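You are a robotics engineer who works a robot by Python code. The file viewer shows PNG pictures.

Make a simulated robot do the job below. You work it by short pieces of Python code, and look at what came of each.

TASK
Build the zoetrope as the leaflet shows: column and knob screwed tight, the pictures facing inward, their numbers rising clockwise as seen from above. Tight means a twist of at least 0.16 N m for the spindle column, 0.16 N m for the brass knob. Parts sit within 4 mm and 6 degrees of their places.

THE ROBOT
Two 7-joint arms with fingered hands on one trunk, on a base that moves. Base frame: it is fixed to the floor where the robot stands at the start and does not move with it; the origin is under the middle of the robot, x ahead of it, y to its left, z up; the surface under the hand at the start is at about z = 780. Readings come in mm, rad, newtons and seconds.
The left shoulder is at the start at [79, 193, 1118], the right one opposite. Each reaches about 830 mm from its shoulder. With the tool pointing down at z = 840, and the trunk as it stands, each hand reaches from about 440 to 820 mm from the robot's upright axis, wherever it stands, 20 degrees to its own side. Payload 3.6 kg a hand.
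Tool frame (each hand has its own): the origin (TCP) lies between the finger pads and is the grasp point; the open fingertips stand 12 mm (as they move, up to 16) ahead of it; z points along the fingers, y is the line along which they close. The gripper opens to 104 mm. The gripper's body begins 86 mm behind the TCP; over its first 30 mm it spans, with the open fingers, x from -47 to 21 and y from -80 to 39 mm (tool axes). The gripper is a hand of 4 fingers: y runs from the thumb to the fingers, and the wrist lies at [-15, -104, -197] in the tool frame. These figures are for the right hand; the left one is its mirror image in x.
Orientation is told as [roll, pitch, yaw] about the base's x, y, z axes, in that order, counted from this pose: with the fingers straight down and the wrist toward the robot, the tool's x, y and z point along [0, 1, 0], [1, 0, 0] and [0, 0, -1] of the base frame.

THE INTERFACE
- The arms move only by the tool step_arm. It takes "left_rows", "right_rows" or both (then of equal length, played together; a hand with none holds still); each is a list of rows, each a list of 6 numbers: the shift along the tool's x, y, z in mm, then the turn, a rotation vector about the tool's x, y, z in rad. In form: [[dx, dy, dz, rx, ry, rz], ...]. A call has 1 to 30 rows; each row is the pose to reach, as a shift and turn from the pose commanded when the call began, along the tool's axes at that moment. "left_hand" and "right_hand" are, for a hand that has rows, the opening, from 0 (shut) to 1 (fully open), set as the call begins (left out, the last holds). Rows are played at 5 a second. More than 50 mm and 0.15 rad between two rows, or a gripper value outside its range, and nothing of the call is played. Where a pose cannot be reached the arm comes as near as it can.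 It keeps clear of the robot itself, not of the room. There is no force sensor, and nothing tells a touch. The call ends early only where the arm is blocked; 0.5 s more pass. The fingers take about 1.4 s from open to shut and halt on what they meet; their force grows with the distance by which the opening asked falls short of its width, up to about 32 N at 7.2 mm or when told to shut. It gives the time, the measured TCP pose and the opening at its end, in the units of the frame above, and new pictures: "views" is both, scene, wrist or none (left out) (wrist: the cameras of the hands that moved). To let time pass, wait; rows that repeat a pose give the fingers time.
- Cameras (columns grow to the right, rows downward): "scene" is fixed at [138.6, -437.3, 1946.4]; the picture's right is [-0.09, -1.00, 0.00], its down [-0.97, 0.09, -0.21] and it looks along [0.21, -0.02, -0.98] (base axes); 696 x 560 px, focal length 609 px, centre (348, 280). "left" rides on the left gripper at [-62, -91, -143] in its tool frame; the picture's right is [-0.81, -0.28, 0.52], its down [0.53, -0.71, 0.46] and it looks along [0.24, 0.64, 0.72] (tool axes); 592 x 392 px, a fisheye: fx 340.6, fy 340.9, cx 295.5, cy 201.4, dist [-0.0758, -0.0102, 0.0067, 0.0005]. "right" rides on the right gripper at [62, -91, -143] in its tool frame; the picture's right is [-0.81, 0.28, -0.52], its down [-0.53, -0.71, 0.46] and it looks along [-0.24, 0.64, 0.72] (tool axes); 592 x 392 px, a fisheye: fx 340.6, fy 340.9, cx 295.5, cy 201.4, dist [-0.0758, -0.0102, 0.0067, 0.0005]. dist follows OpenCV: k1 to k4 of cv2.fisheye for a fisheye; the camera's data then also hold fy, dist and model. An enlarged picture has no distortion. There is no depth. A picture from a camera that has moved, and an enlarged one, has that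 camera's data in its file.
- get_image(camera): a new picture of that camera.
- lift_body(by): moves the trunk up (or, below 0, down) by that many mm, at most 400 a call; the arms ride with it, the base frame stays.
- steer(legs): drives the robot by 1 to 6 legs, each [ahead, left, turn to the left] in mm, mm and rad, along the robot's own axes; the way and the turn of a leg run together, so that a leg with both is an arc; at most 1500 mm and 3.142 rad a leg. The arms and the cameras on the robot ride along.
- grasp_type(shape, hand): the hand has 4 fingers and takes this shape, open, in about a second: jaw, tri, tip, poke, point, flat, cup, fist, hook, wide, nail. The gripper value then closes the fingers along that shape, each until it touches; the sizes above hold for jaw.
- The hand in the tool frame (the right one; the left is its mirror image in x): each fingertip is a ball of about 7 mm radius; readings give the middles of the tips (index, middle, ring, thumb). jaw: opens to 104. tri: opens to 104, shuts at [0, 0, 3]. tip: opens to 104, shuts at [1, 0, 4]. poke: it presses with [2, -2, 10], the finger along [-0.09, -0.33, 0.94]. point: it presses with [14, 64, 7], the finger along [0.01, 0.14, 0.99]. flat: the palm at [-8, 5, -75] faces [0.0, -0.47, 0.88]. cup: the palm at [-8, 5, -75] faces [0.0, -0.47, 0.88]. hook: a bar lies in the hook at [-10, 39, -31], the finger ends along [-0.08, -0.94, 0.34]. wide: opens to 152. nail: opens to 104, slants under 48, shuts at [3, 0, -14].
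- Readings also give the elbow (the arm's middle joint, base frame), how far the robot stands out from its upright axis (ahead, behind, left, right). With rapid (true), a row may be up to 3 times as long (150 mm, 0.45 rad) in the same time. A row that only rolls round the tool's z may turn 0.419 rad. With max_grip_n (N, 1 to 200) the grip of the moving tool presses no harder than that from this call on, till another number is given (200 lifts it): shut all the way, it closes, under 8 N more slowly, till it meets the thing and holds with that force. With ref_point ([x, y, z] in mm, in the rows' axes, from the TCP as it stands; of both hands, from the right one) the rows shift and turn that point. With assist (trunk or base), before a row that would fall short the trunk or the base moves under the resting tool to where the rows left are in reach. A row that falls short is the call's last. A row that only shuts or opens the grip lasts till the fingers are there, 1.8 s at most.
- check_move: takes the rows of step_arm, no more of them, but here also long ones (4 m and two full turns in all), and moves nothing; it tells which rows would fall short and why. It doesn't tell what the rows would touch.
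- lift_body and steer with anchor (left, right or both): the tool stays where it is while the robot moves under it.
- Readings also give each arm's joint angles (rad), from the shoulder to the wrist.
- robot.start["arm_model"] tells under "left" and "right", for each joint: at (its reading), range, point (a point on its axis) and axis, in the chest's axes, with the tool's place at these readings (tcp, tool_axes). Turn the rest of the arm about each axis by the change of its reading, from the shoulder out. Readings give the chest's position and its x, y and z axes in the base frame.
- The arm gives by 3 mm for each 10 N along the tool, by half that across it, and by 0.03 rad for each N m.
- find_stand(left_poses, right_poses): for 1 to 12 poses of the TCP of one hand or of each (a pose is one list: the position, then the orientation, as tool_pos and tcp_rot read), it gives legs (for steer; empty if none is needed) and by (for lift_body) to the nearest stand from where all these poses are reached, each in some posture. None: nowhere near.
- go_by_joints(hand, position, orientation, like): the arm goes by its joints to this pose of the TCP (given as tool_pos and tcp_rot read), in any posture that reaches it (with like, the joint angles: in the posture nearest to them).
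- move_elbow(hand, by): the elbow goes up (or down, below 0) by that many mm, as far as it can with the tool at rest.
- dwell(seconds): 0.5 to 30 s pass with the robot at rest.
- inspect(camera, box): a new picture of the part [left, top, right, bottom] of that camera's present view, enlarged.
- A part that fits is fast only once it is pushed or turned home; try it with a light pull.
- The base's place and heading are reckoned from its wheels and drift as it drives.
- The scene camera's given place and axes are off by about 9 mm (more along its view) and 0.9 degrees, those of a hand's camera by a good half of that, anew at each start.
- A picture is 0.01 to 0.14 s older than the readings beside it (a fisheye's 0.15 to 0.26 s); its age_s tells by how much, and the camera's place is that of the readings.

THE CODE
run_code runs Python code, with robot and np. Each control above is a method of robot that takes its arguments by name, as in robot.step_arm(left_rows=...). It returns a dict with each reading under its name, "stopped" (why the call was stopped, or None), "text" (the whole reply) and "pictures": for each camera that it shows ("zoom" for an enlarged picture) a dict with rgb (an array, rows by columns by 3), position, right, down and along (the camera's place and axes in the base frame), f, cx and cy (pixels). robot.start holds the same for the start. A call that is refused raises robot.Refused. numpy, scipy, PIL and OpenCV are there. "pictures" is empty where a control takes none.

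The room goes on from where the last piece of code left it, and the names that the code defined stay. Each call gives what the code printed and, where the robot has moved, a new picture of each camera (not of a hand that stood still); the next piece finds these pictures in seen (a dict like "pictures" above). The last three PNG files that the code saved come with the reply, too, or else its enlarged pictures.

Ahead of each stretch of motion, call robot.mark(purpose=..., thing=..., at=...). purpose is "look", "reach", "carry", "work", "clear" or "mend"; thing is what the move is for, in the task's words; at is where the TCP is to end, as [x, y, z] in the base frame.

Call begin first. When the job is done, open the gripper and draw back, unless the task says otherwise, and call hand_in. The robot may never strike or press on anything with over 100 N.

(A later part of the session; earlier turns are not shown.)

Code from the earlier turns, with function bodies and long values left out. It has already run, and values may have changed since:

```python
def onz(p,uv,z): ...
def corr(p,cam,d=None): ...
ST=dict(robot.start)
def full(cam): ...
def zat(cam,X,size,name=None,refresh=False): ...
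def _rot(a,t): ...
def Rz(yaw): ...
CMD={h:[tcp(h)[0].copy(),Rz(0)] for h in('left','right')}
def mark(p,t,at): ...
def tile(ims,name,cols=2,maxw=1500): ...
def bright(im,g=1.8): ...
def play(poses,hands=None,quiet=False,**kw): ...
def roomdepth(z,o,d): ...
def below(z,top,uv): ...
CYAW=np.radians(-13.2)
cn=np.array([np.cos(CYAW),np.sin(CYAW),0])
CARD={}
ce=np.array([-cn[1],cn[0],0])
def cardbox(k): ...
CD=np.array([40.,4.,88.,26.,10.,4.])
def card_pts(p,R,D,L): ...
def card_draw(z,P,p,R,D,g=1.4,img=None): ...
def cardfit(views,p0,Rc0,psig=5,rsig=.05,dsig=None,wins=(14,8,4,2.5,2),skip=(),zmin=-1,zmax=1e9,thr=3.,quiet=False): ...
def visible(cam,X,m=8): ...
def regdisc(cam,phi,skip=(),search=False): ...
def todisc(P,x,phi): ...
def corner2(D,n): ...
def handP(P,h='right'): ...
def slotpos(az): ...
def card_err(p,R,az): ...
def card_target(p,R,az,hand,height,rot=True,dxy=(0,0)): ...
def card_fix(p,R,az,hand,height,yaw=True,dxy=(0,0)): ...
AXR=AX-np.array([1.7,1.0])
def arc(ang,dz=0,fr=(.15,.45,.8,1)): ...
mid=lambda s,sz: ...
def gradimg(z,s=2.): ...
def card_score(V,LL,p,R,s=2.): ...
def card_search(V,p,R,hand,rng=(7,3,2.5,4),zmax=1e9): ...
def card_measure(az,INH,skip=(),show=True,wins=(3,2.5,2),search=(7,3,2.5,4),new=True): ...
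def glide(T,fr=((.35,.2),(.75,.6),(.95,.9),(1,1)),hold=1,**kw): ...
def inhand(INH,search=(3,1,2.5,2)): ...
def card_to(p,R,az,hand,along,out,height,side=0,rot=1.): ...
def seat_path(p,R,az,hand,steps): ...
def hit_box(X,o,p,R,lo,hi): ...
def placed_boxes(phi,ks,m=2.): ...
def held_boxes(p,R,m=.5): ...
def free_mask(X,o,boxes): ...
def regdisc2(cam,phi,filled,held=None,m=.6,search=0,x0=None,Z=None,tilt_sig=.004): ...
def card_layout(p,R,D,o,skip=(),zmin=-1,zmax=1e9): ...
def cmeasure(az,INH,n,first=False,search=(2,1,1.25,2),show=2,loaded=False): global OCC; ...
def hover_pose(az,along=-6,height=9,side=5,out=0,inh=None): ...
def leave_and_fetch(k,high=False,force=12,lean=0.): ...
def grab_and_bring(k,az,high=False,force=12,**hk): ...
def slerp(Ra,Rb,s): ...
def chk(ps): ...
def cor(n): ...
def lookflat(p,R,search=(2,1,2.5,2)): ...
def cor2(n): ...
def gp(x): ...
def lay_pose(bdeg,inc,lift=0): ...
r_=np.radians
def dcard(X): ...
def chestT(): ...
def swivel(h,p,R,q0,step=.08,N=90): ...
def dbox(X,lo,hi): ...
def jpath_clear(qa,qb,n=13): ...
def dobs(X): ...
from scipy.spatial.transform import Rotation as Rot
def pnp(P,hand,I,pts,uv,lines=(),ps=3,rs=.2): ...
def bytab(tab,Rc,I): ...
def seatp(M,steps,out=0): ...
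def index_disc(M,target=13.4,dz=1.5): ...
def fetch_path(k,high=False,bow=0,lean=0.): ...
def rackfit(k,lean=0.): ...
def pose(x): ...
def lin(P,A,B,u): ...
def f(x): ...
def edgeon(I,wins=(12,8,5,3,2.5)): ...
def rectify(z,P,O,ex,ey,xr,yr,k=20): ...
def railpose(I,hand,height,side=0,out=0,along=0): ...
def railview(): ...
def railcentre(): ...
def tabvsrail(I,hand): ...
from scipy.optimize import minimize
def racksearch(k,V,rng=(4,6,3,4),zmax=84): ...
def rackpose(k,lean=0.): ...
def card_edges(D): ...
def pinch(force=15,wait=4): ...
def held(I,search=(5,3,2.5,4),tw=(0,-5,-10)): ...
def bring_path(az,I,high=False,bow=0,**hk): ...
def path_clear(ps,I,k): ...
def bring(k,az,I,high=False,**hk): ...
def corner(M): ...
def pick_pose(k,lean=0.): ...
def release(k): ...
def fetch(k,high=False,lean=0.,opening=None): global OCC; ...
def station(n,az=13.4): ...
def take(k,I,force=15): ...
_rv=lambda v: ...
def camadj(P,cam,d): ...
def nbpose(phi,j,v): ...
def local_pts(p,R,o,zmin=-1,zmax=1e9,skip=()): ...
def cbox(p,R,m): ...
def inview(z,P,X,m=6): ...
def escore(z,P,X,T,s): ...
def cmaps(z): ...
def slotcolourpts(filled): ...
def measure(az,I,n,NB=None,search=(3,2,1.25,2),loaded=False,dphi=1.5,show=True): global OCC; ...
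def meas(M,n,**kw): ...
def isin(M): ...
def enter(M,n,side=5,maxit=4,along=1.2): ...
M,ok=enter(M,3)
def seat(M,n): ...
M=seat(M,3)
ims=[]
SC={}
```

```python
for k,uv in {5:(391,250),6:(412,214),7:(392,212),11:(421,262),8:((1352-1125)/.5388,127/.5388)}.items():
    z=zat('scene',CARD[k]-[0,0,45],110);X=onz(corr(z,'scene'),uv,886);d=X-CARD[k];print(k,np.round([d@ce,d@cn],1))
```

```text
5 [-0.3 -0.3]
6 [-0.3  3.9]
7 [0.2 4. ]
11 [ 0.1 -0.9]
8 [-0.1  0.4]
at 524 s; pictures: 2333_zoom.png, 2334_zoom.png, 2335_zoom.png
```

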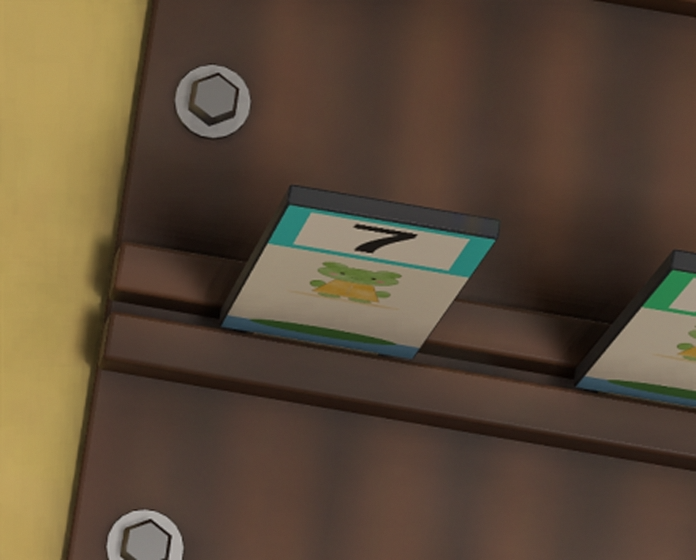

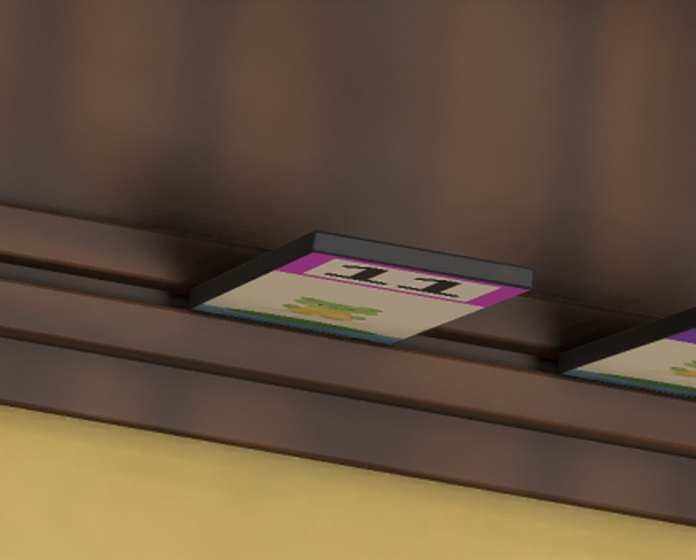

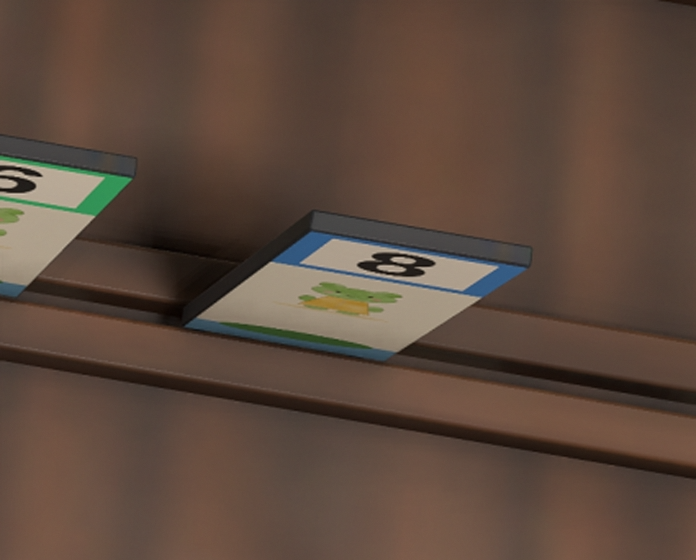

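```python
CARD[6]=CARD[6]+cn*3.9;CARD[7]=CARD[7]+cn*4;LEAN={5:3.,6:2.4,7:2.4}
def racksearch(k,V,rng=(4,4,3,4),zmax=84):
    l0=LEAN.get(k,0);foot=CARD[k]+Rz(CYAW)@_rot((1,0,0),np.radians(l0))@[0,0,95]
    def pose(v):
        R=Rz(CYAW)@Rot.from_rotvec(np.radians([v[1]+l0,v[4],v[5]])).as_matrix();return foot+ce*v[0]+cn*v[2]+[0,0,v[3]]-R@[0,0,95],R
    p,R=pose(np.zeros(6));LL=[card_layout(p,R,CD,P['position'],zmax=zmax) for z,P in V];C=[]
    for a in np.arange(-rng[0],rng[0]+.1,1.33):
        for l in np.arange(-rng[1],rng[1]+.1,.67):
            for o in np.arange(-rng[2]-1,rng[2]+.1,1.):
                v=np.array([a,l,o,0,0,0]);C.append((card_score(V,LL,*pose(v),s=3.),v))
    C.sort(key=lambda c:-c[0]);best=None
    for sc,v in C[:4]:
        r=minimize(lambda v:-card_score(V,LL,*pose(v),s=2.)+.3*(v[3]**2/4+v[4]**2*2+v[5]**2),v,method='Nelder-Mead',options=dict(initial_simplex=np.r_[[v],v+np.diag([.7,.4,.7,1,.3,.5])],maxfev=220,xatol=.03,fatol=.05))
        if best is None or r.fun<best.fun: best=r
    return pose(best.x)
def station(n,az=13.4):
    full('left');x,Z=regdisc2('left',r_(az),tuple(range(1,n+1)),None,search=3);print('disc',x[:3],np.degrees(x[3:]),regdisc2.q)
    z=zat('left',slotpos(r_(55))+[0,0,42],140);station.im=bright(z['rgb'],1.5);assert regdisc2.q[0]>12;return x[5]
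index_disc(M,dz=2.2);release(4)
I=fetch(5,lean=LEAN[5]);AZ=station(4);tile([rackpose.im,station.im],'u',2)
```

```text
elbow [-101.5, -603.8, 1132.3] rows 19
card 5 off [-0.3 -0.3  0.4] rot [2.61 0.07 0.32] (np.int64(174), 182, 249) in hand [ -0.21   2.09 -25.13] [5.73 0.14 0.88]
disc [ 535.57 -206.05  897.76] [ 0.13  0.07 13.83] (39, 39)
at 532 s; pictures: scene, right, u.png
```

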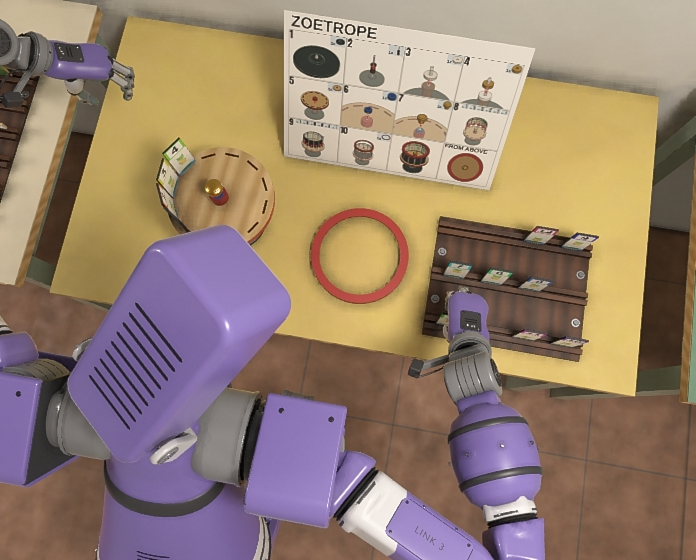

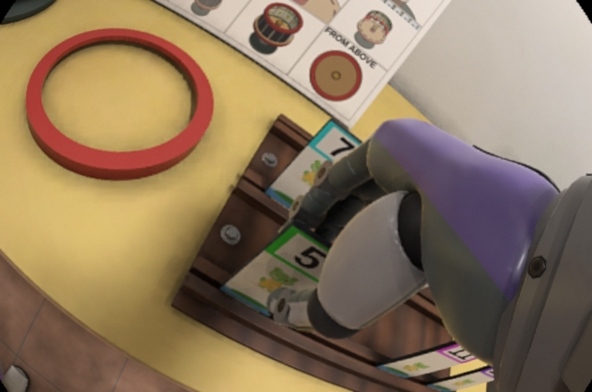

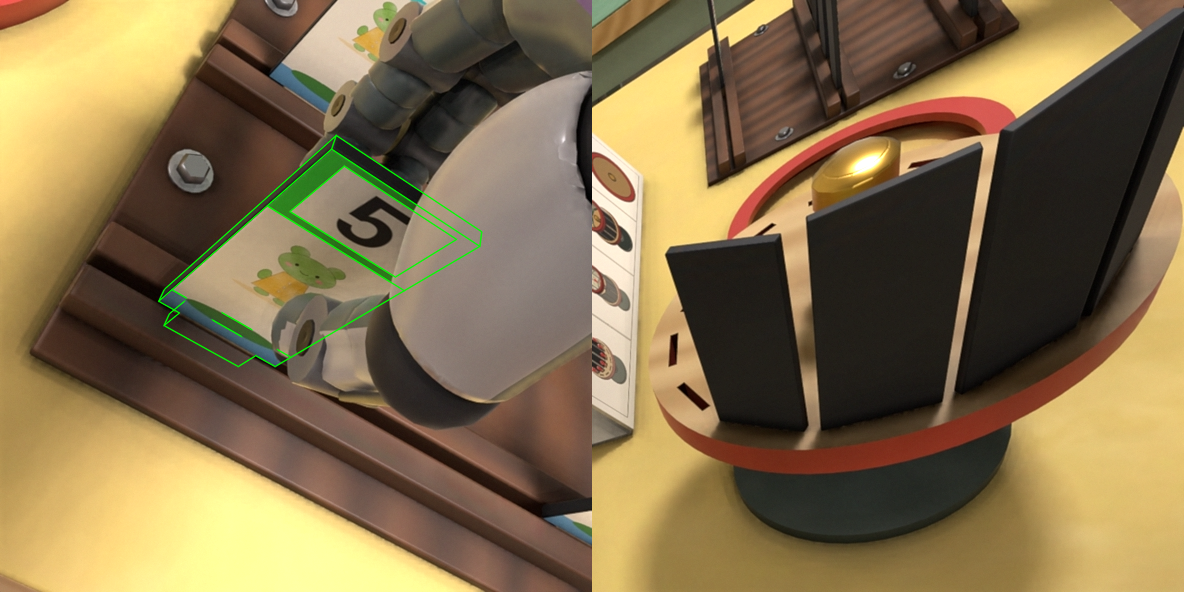

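```python
INH=take(5,I)
bring(5,AZ,INH,along=0,height=4.5,side=5)
M=measure(AZ,INH,4,search=(4,3,2.5,2))
```

```text
closed  [[10.2, 3.3, 4.1], [-10.1, 4.0, 3.3], [-25.0, -7.0, -61.1], [-0.2, -9.9, 2.1]]
settled [[9.6, 3.9, 4.6], [-9.5, 4.3, 2.9], [-25.0, -6.6, -64.2], [-0.2, -9.9, 2.1]]
lifted  [[9.3, 3.4, 4.1], [-8.4, 4.0, 3.3], [-25.4, -5.0, -65.4], [-0.2, -9.9, 2.1]]
in hand [ -1.5   -1.14 -25.89] [ 4.75  2.96 -2.72] (np.int64(182), 186, 290)
bow 90 rows 21 gap to rack cards 45.4
right t 540.1 pos [ 621.9 -191.1  971.9] rpy [ 2.1 -4.9 10.9] meas-cmd [ 0.13  2.53 -2.37] mrad [-0.6 -5.4  1.1] w 1.5
[[9.2, 1.8, 3.9], [-9.0, 4.5, 3.1], [-25.1, -3.7, -65.9], [-0.2, -9.9, 2.1]] [383.3, -486.8, 1084.8]
az 13.88 tab [-1.02 -1.46  3.88] rot [ 0.2  3.4 -1.4] corner [-0.44 -1.15  3.11] POOR {'rH': [227, 393], 'rS': [39, 39], 'lH': [75, 182], 'lS': [13, 13], 'lN': [41, 73], 'rN': [78, 147]}
   in hand [ -1.5  -0.5 -26.2] [ 5.4  2.2 -3.5] hand-cmd [-0.3  2.   1.8] cam [-0.4 -0.7  1.6] [ 0.4 -0.7 -0.1] tilt [-0.01  0.05] 18s
at 540 s; pictures: scene, right, t.png
```

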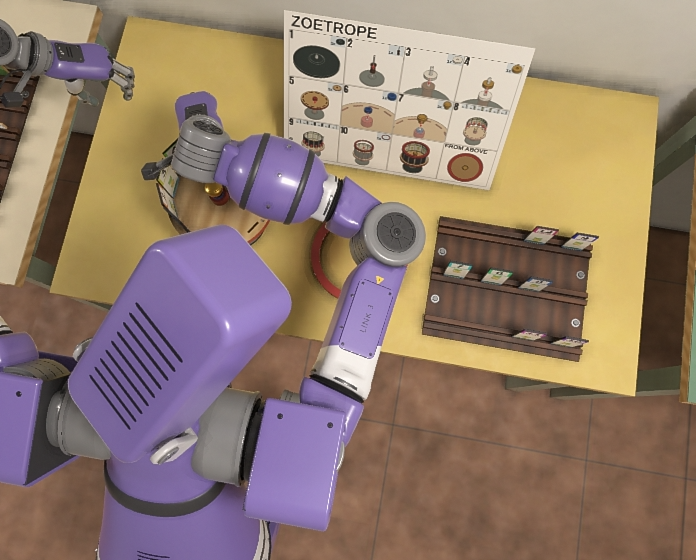

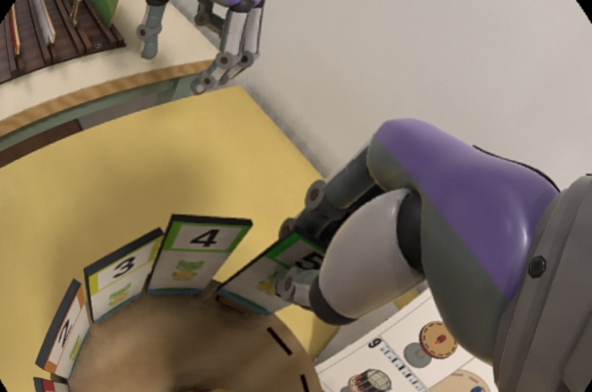

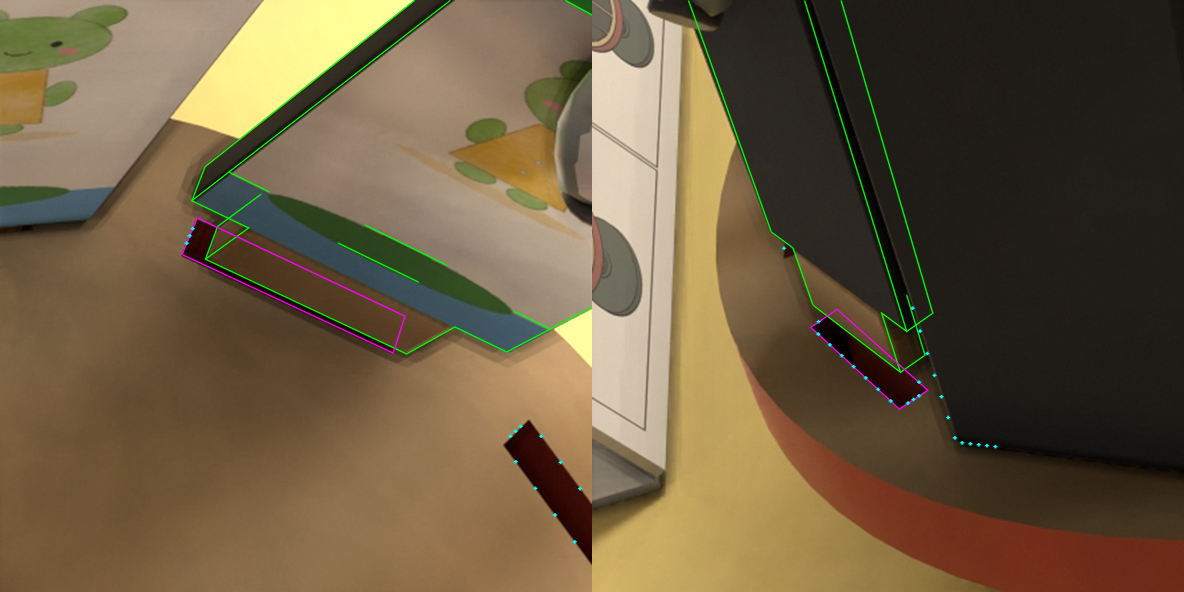

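```python
tile(measure.ims,'t',3);print({j:(v[:3].round(2),np.degrees(v[3:]).round(1)) for j,v in M['NB'].items()})
```

```text
tile scale 0.8446
{1: (array([-0.08, -0.05, -0.18]), array([ 2.5,  0.8, -0.6])), 2: (array([-0.1 , -0.13,  0.11]), array([-0.5, -0.2, -1.1])), 3: (array([ 0.25,  0.22, -0.02]), array([0.7, 0.1, 0.1]))}
at 540 s; pictures: t.png
```

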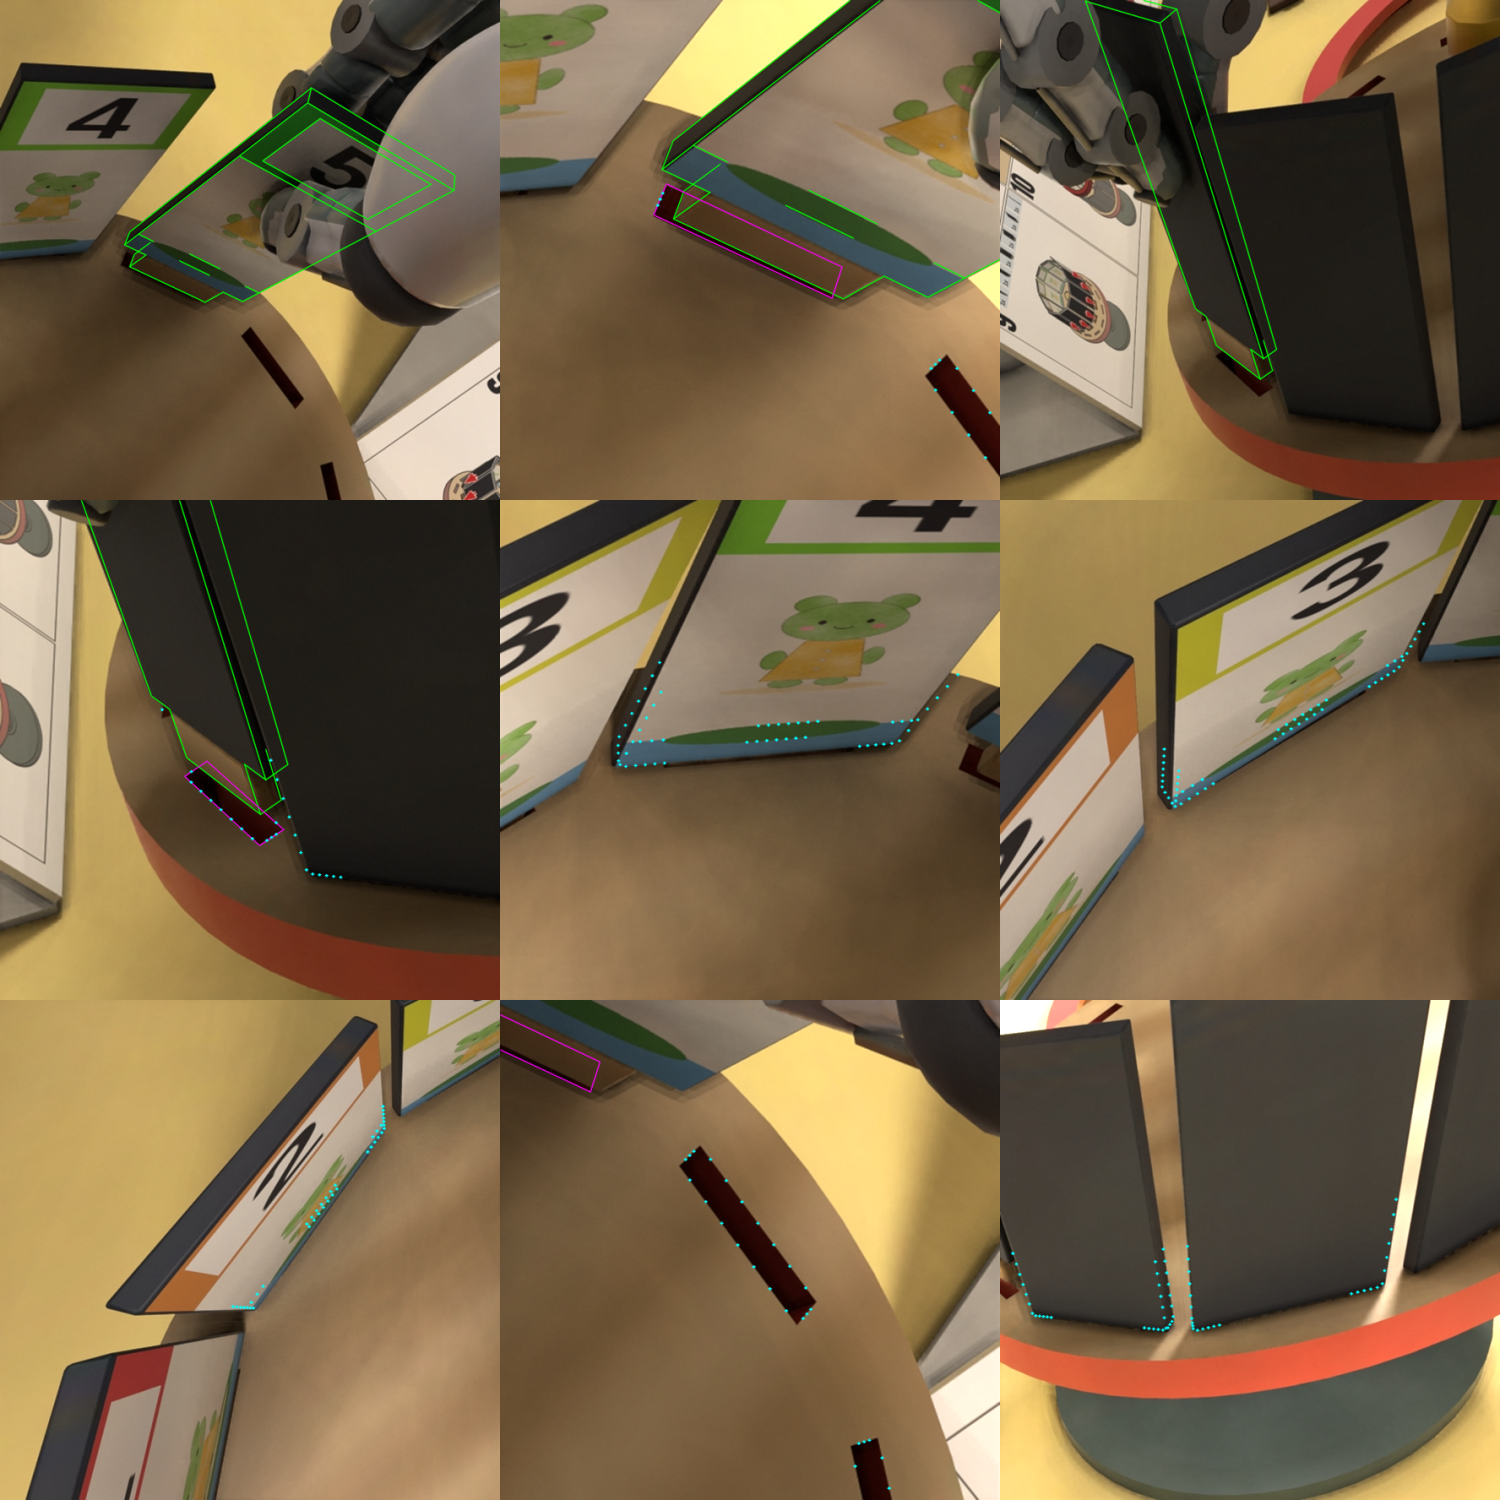

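```python
_measure=measure
def measure(*a,**k):
    M=_measure(*a,**k);g=lambda k:M['Q'].get(k,[0,0])
    M['ok']=bool(g('rH')[0]>150 and g('lH')[0]>25 and g('rN')[0]+g('rS')[0]>.55*(g('rN')[1]+g('rS')[1]) and g('rS')[0]>=.7*g('rS')[1] and np.abs(M['D']['right'][:3]).max()<4);return M
M['ok']=True
mark('work','card 5',CMD['right'][0]+[1,2,-15])
M,ok=enter(M,4);print(ok)
```

```text
az 13.77 tab [-0.27  0.56  2.65] rot [ 0.1  5.  -0.7] corner [0.33 0.72 1.53] ok {'rH': [234, 392], 'rS': [48, 48], 'lH': [169, 228], 'lS': [8, 8], 'lN': [42, 72], 'rN': [119, 148]}
   in hand [ -1.   -1.4 -26.1] [ 4.7  1.8 -4.4] hand-cmd [1.4 0.4 2.8] cam [0.3 0.9 1. ] [0.6 0.9 1.1] tilt [ 0.01 -0.01] 22s
az 13.67 tab [ 1.46 -1.16  2.5 ] rot [-0.   5.1 -0.9] corner [ 2.06 -0.95  1.36] ok {'rH': [234, 392], 'rS': [35, 35], 'lH': [138, 190], 'lS': [10, 10], 'lN': [47, 67], 'rN': [126, 145]}
   in hand [ -1.   -1.4 -26. ] [ 4.6  1.8 -4.6] hand-cmd [0.3 0.1 4. ] cam [-0.9  0.4  1.1] [-1.1  0.5  1.3] tilt [ 0.03 -0.02] 19s
az 13.72 tab [-0.59  0.4   0.77] rot [0.3 4.6 0.9] corner [ 0.    0.21 -0.26] ok {'rH': [233, 385], 'rS': [49, 49], 'lH': [174, 221], 'lS': [3, 3], 'lN': [42, 62], 'rN': [123, 144]}
   in hand [ -1.6  -1.1 -26.1] [ 4.8  1.3 -2.8] hand-cmd [ 1.2 -0.2  3.4] cam [-1.2  0.4  0.6] [-1.3  0.4  0.7] tilt [ 0.02 -0.02] 18s
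az 14.05 tab [1.89 0.82 0.66] rot [0.6 5.1 0.1] corner [ 2.49  0.78 -0.49] ok {'rH': [226, 382], 'rS': [49, 49], 'lH': [171, 224], 'lN': [42, 58], 'rN': [125, 144]}
   in hand [ -1.3  -0.7 -26.1] [ 5.2  1.7 -3.8] hand-cmd [2.  0.1 3.4] cam [-0.3  0.3  0.5] [-0.1  0.3  0.2] tilt [ 0.05 -0.03] 20s
False
at 544 s; pictures: scene, t.png
```

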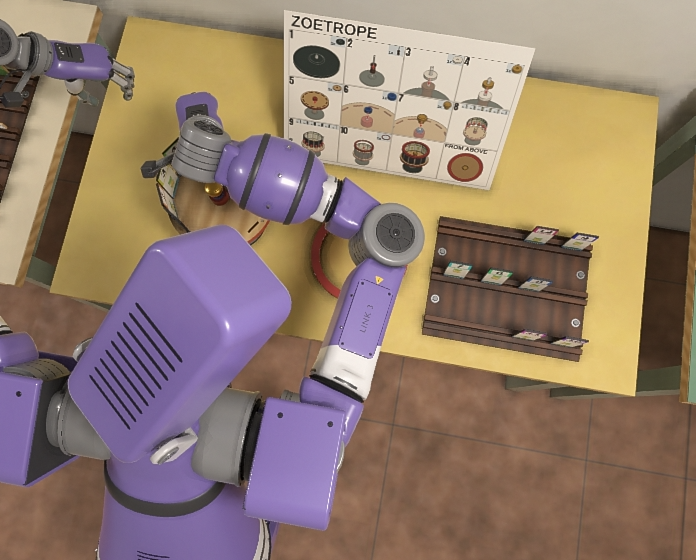

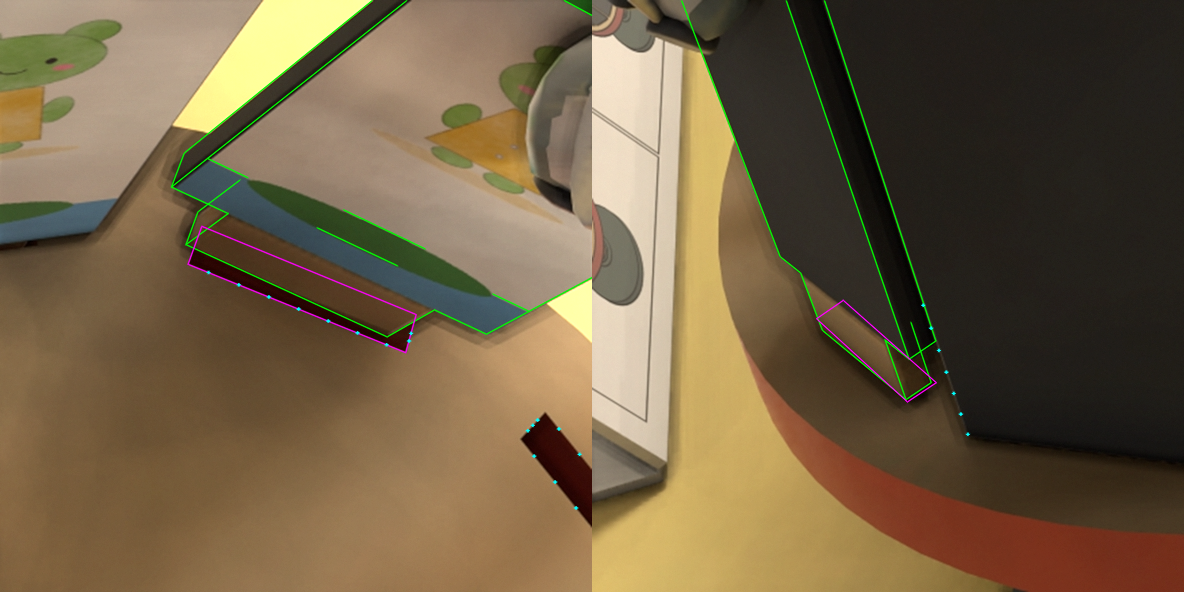

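```python
def sweep(M,n,over=.6):
    c=corner(M);pc,Rc_=CMD['right'];Rn=Rz(M['az']);dr=-(c[1]+np.sign(c[1])*over);da=0. if 1<c[0]<3.2 else 2-c[0]
    dz=-max(c[2]+.35,0)-.9
    ps=[(pc+Rn@[da*min(1,2*s),dr*s,0]+[0,0,dz*sz],Rc_) for s,sz in((.15,.7),(.45,.9),(.75,1),(1,1.2))]
    play({'right':ps},quiet=True);return meas(M,n)
M=sweep(M,4);print(isin(M))
```

```text
az 14.29 tab [ 2.09  0.22 -0.62] rot [0.3 5.3 0.4] corner [ 2.69  0.14 -1.81] ok {'rH': [205, 360], 'rS': [65, 65], 'lH': [151, 200], 'lN': [41, 59], 'rN': [124, 144]}
   in hand [ -1.6  -0.7 -25.8] [ 5.1  1.9 -3.9] hand-cmd [2.1 0.6 3.4] cam [ 1.3  1.3 -0.5] [ 1.5  1.3 -0.8] tilt [0.02 0.01] 20s
True
at 545 s; pictures: scene, t.png
```

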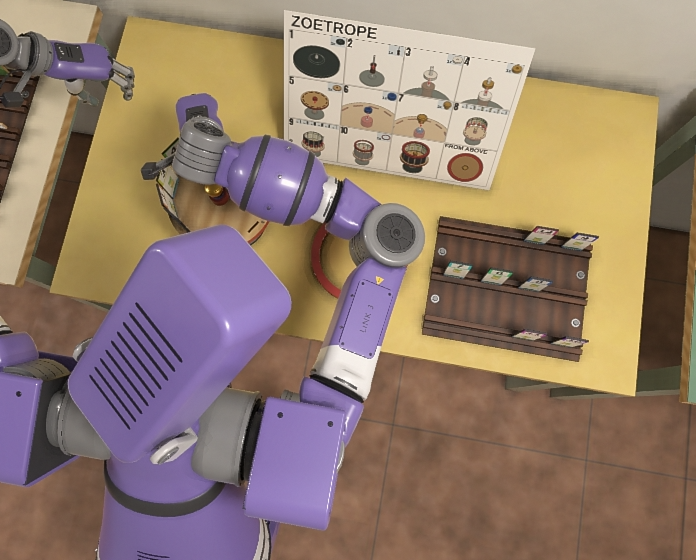

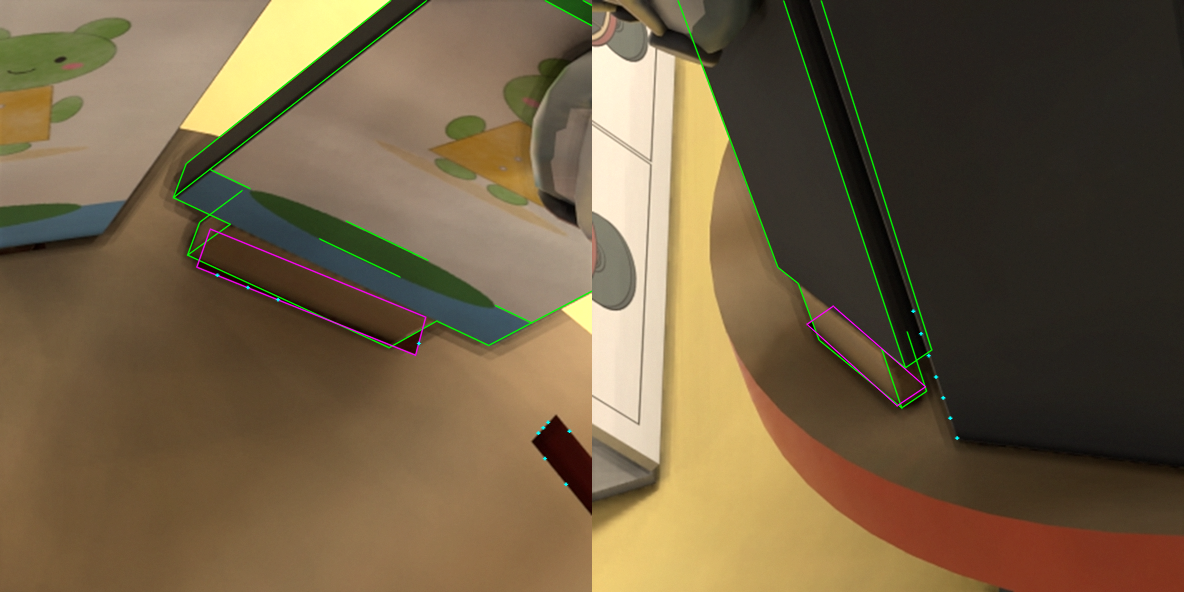

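```python
M=seat(M,4);print(ST['right_fingertips'])
```

```text
az 16.39 tab [ 0.25  0.07 -9.62] rot [-1.9  2.7 -1. ] corner [  0.82   0.3  -10.22] ok {'rH': [206, 329], 'rS': [38, 38], 'lH': [81, 133], 'lS': [4, 4], 'lN': [52, 68], 'rN': [92, 109]}
   in hand [ -1.7  -1.8 -25.8] [ 4.2  4.3 -6.7] hand-cmd [ 0.7 -0.1  5.5] cam [-0.1  0.5  1.2] [-0.5  0.4  0.8] tilt [ 0.6  -0.78] 20s
[[11.8, 0.8, 3.1], [-9.0, 4.5, 3.1], [-25.1, -3.7, -65.9], [0.6, -9.9, 2.0]]
at 547 s; pictures: scene, right, t.png
```

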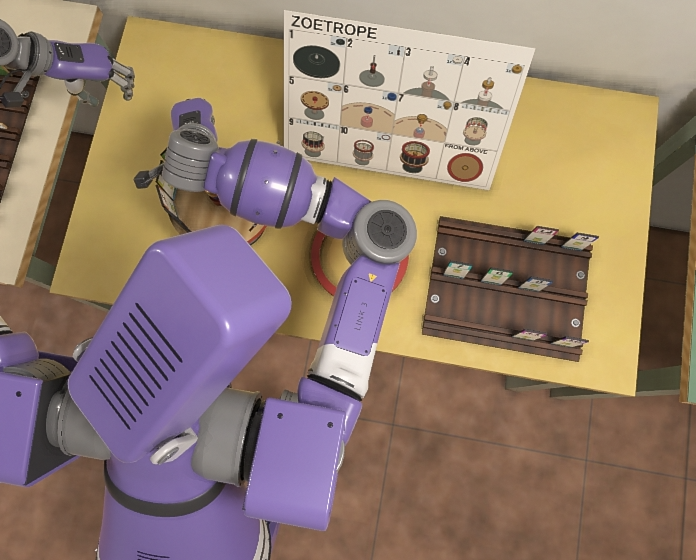

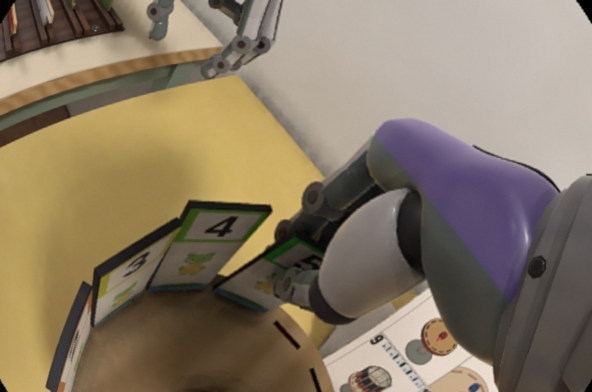

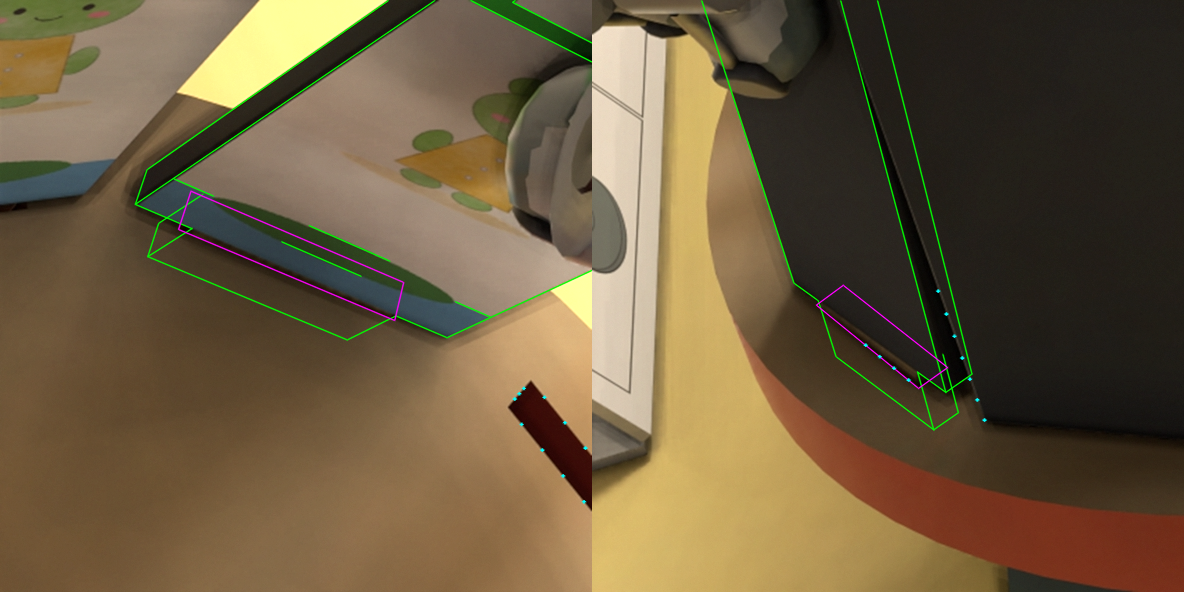

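```python
HM=np.array([1.0,.3,3.2])
def index_disc(M,target=13.4):
    off=M['hand'][0]-CMD['right'][0]-HM;a1=np.radians(target+30);ps=[];dR0=Rz(M['az'])@M['R'].T
    for i,s in enumerate((.06,.22,.45,.68,.87,.97,1)):
        w=min(1,(i+1)/3);az=M['az']+(a1-M['az'])*s;Zr=_rot((0,0,1),az-M['az'])
        pn,Rn=card_to(M['p'],M['R'],az,M['hand'],0,0,-10.6);pa=Zr@(CMD['right'][0]-np.r_[AXR,0])+np.r_[AXR,0]
        ps.append((pa*(1-w)+(pn+off)*w,slerp(Zr@CMD['right'][1],Rn,w)))
    ps+=[ps[-1]];mark('work','disc',ps[-1][0]);play({'right':ps},quiet=True)
def placed(n,az,js=(1,2)):
    """pose of the standing cards next to the station, from the left camera"""
    full('left');out={};ims=[]
    for j in js:
        if j>n: continue
        p0,R0_=nbpose(az,j,np.zeros(6));z=zat('left',p0-[0,0,45],125);P=camadj(corr(z,'left'),'left',np.zeros(6));X,N,T=local_pts(p0,R0_,P['position'],zmax=89.45,skip=('tabside',))
        def sc(v): p,R=nbpose(az,j,np.r_[v[2],0,v[3],np.radians(v[:2]),0]);return escore(z,P,p+X@R.T,T@R.T,2.)
        v=max([np.array([a,b,0,0]) for a in np.arange(-4,4.1,.33) for b in np.arange(-3,3.1,.5)],key=sc)
        v=minimize(lambda v:-sc(v)+v[2]**2*3+v[3]**2,v,method='Nelder-Mead',options=dict(initial_simplex=np.r_[[v],v+np.diag([.2,.3,.3,.5])],maxfev=120)).x
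        out[j]=v.round(1);ims.append(card_draw(z,P,*nbpose(az,j,np.r_[v[2],0,v[3],np.radians(v[:2]),0]),CD))
    print('standing cards (lean, side, along, down)',out);placed.ims=ims
index_disc(M);release(5)
I=fetch(6,lean=LEAN[6]);AZ=station(5);placed(5,AZ);tile([rackpose.im]+placed.ims,'u',3)
```

```text
elbow [-20.1, -650.8, 1133.2] rows 19
card 6 off [ 0.4 -1.  -1.2] rot [2.2  0.02 0.35] (np.int64(176), 184, 249) in hand [ -1.35  -0.72 -23.92] [6.07 0.29 1.18]
disc [ 535.51 -206.14  897.86] [ 0.18 -0.01 12.85] (39, 39)
standing cards (lean, side, along, down) {1: array([-0.7,  0.6,  0.1,  0.2]), 2: array([-0.8, -0.3,  0. ,  0. ])}
tile scale 0.8446
at 555 s; pictures: scene, right, u.png
```

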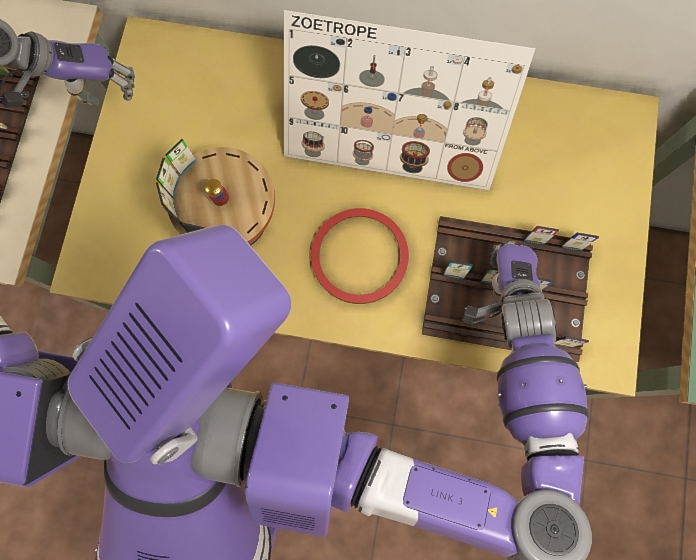

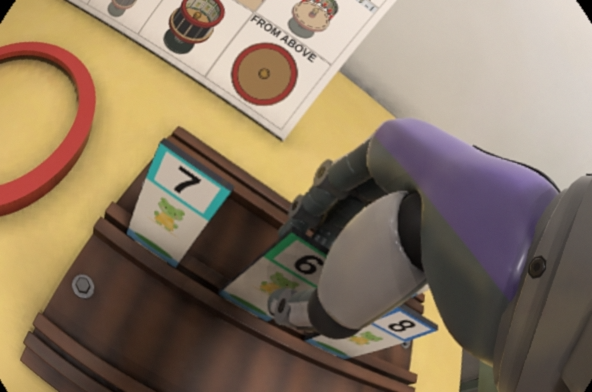

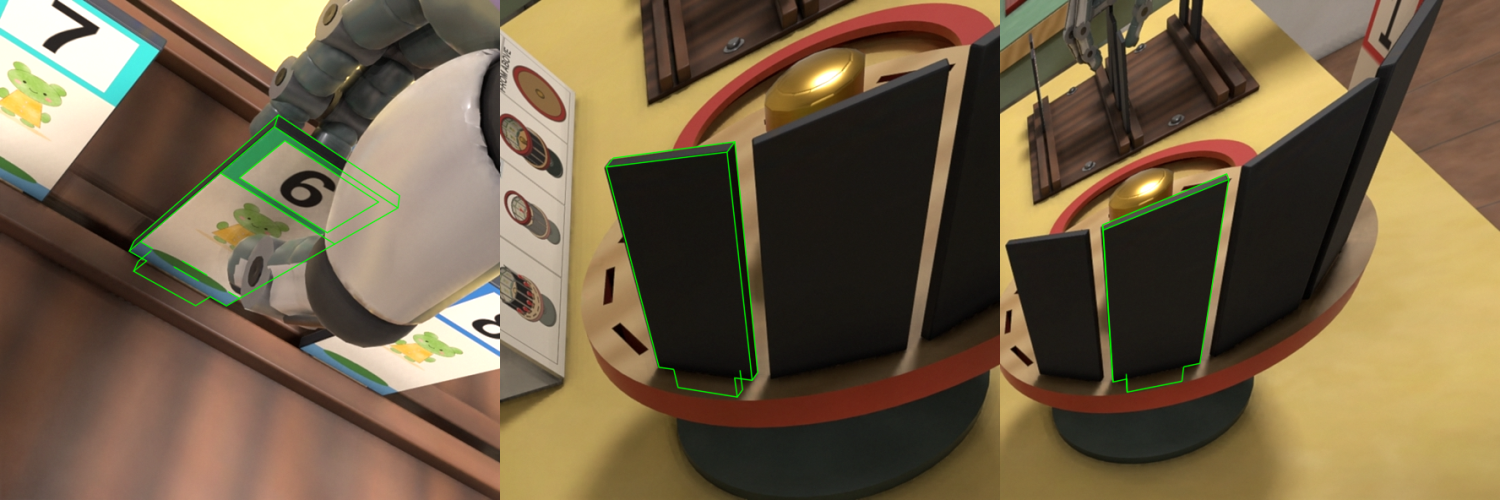

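```python
def land(M,n,side=5,along=1.6):
    T=card_to(M['p'],M['R'],M['az'],M['hand'],along,0,-.7+12.9*np.sin(np.radians(side)),side=side)
    glide(T,fr=((.6,.25),(1,.6),(1,.9),(1,1)),hold=0,quiet=True);return meas(M,n)
def enter(M,n,side=5,maxit=3,along=1.6):
    if M['ok'] and corner(M)[2]>1.5: M=land(M,n,side,along)
    for it in range(maxit):
        if not M['ok'] or isin(M): break
        c=corner(M)
        if c[0]<.15 and c[2]<.2: break
        M=sweep(M,n,over=.6 if abs(c[1])>.3 else 0)
    return M,isin(M)
INH=take(6,I)
bring(6,AZ,INH,along=0,height=4.5,side=5)
M=measure(AZ,INH,5,search=(4,3,2.5,2))
mark('work','card 6',CMD['right'][0]+[0,2,-15])
M,ok=enter(M,5);print(ok)
```

```text
closed  [[9.7, 3.5, 4.4], [-10.2, 5.9, 2.5], [-24.7, -7.5, -61.4], [0.1, -8.4, 1.5]]
settled [[9.7, 3.5, 4.4], [-8.5, 5.3, 3.2], [-24.8, -4.9, -64.1], [0.1, -8.4, 1.5]]
lifted  [[9.7, 3.5, 4.4], [-8.5, 5.3, 3.2], [-25.1, -3.9, -66.6], [0.1, -8.4, 1.5]]
in hand [ -1.56   0.03 -24.75] [ 6.39  0.08 -1.27] (np.int64(186), 194, 290)
bow 0 rows 21 gap to rack cards 30.2
right t 562.9 pos [ 621.4 -193.3  976.6] rpy [ 5.  -6.5 10.9] meas-cmd [0.23 0.64 1.06] mrad [ 1.1 -3.6 -2.3] w 0.3
[[9.7, 3.5, 4.4], [-8.5, 5.3, 3.2], [-25.1, -3.9, -66.6], [0.1, -8.4, 1.5]] [379.4, -499.6, 1077.8]
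az 12.75 tab [-0.5   1.13  1.58] rot [-0.6  4.7 -0.8] corner [0.09 1.32 0.53] ok {'rH': [235, 392], 'rS': [49, 49], 'lH': [183, 255], 'lS': [6, 6], 'lN': [45, 63], 'rN': [118, 142]}
   in hand [ -1.8  -0.3 -20.9] [ 5.7 -0.3 -1.6] hand-cmd [1.5 0.7 3.6] cam [-0.4  0.9 -0.3] [-0.2  0.8 -0.9] tilt [-0.03 -0.  ] 20s
az 12.32 tab [ 1.12 -0.36 -1.23] rot [-0.9  4.4 -1.3] corner [ 1.71 -0.06 -2.21] ok {'rH': [203, 344], 'rS': [32, 32], 'lH': [129, 180], 'lS': [5, 5], 'lN': [40, 66], 'rN': [121, 143]}
   in hand [ -1.7  -0.9 -21.6] [ 5.3 -0.2 -1.9] hand-cmd [2.2 0.3 2.3] cam [0.2 1.2 0. ] [0.2 1.2 0.3] tilt [ 0.01 -0.01] 28s
True
at 567 s; pictures: scene, right, t.png
```

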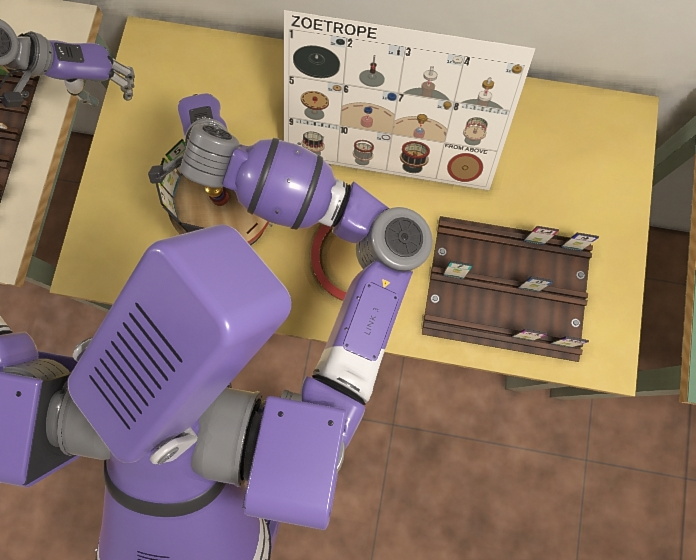

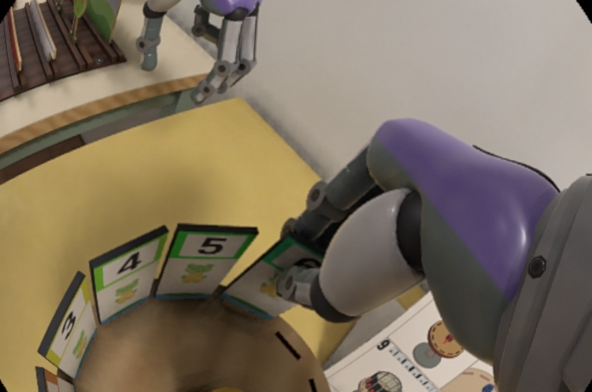

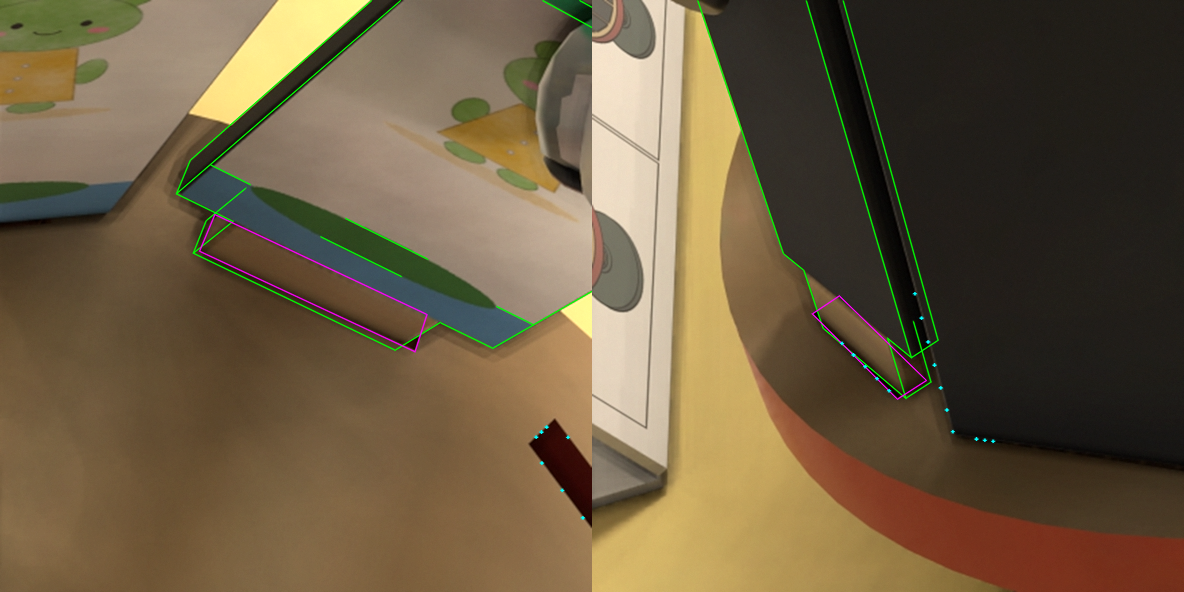

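```python
M=seat(M,5);print(ST['right_fingertips'])
```

```text
az 11.62 tab [  0.57   0.01 -10.24] rot [-1.1 -0.2  1. ] corner [  1.13  -0.21 -10.2 ] ok {'rH': [202, 318], 'rS': [31, 31], 'lH': [112, 146], 'lS': [3, 3], 'lN': [46, 64], 'rN': [116, 137]}
   in hand [ -0.4  -0.3 -21. ] [ 5.  -1.6  0.3] hand-cmd [ 0.  -0.3  4.3] cam [ 1.  -0.2 -0.9] [ 0.7 -0.1 -1. ] tilt [ 1.17 -0.67] 22s
[[9.5, 5.2, 3.3], [-9.7, 4.9, 3.4], [-25.1, -3.9, -66.6], [0.1, -8.4, 1.5]]
at 570 s; pictures: scene, right, t.png
```

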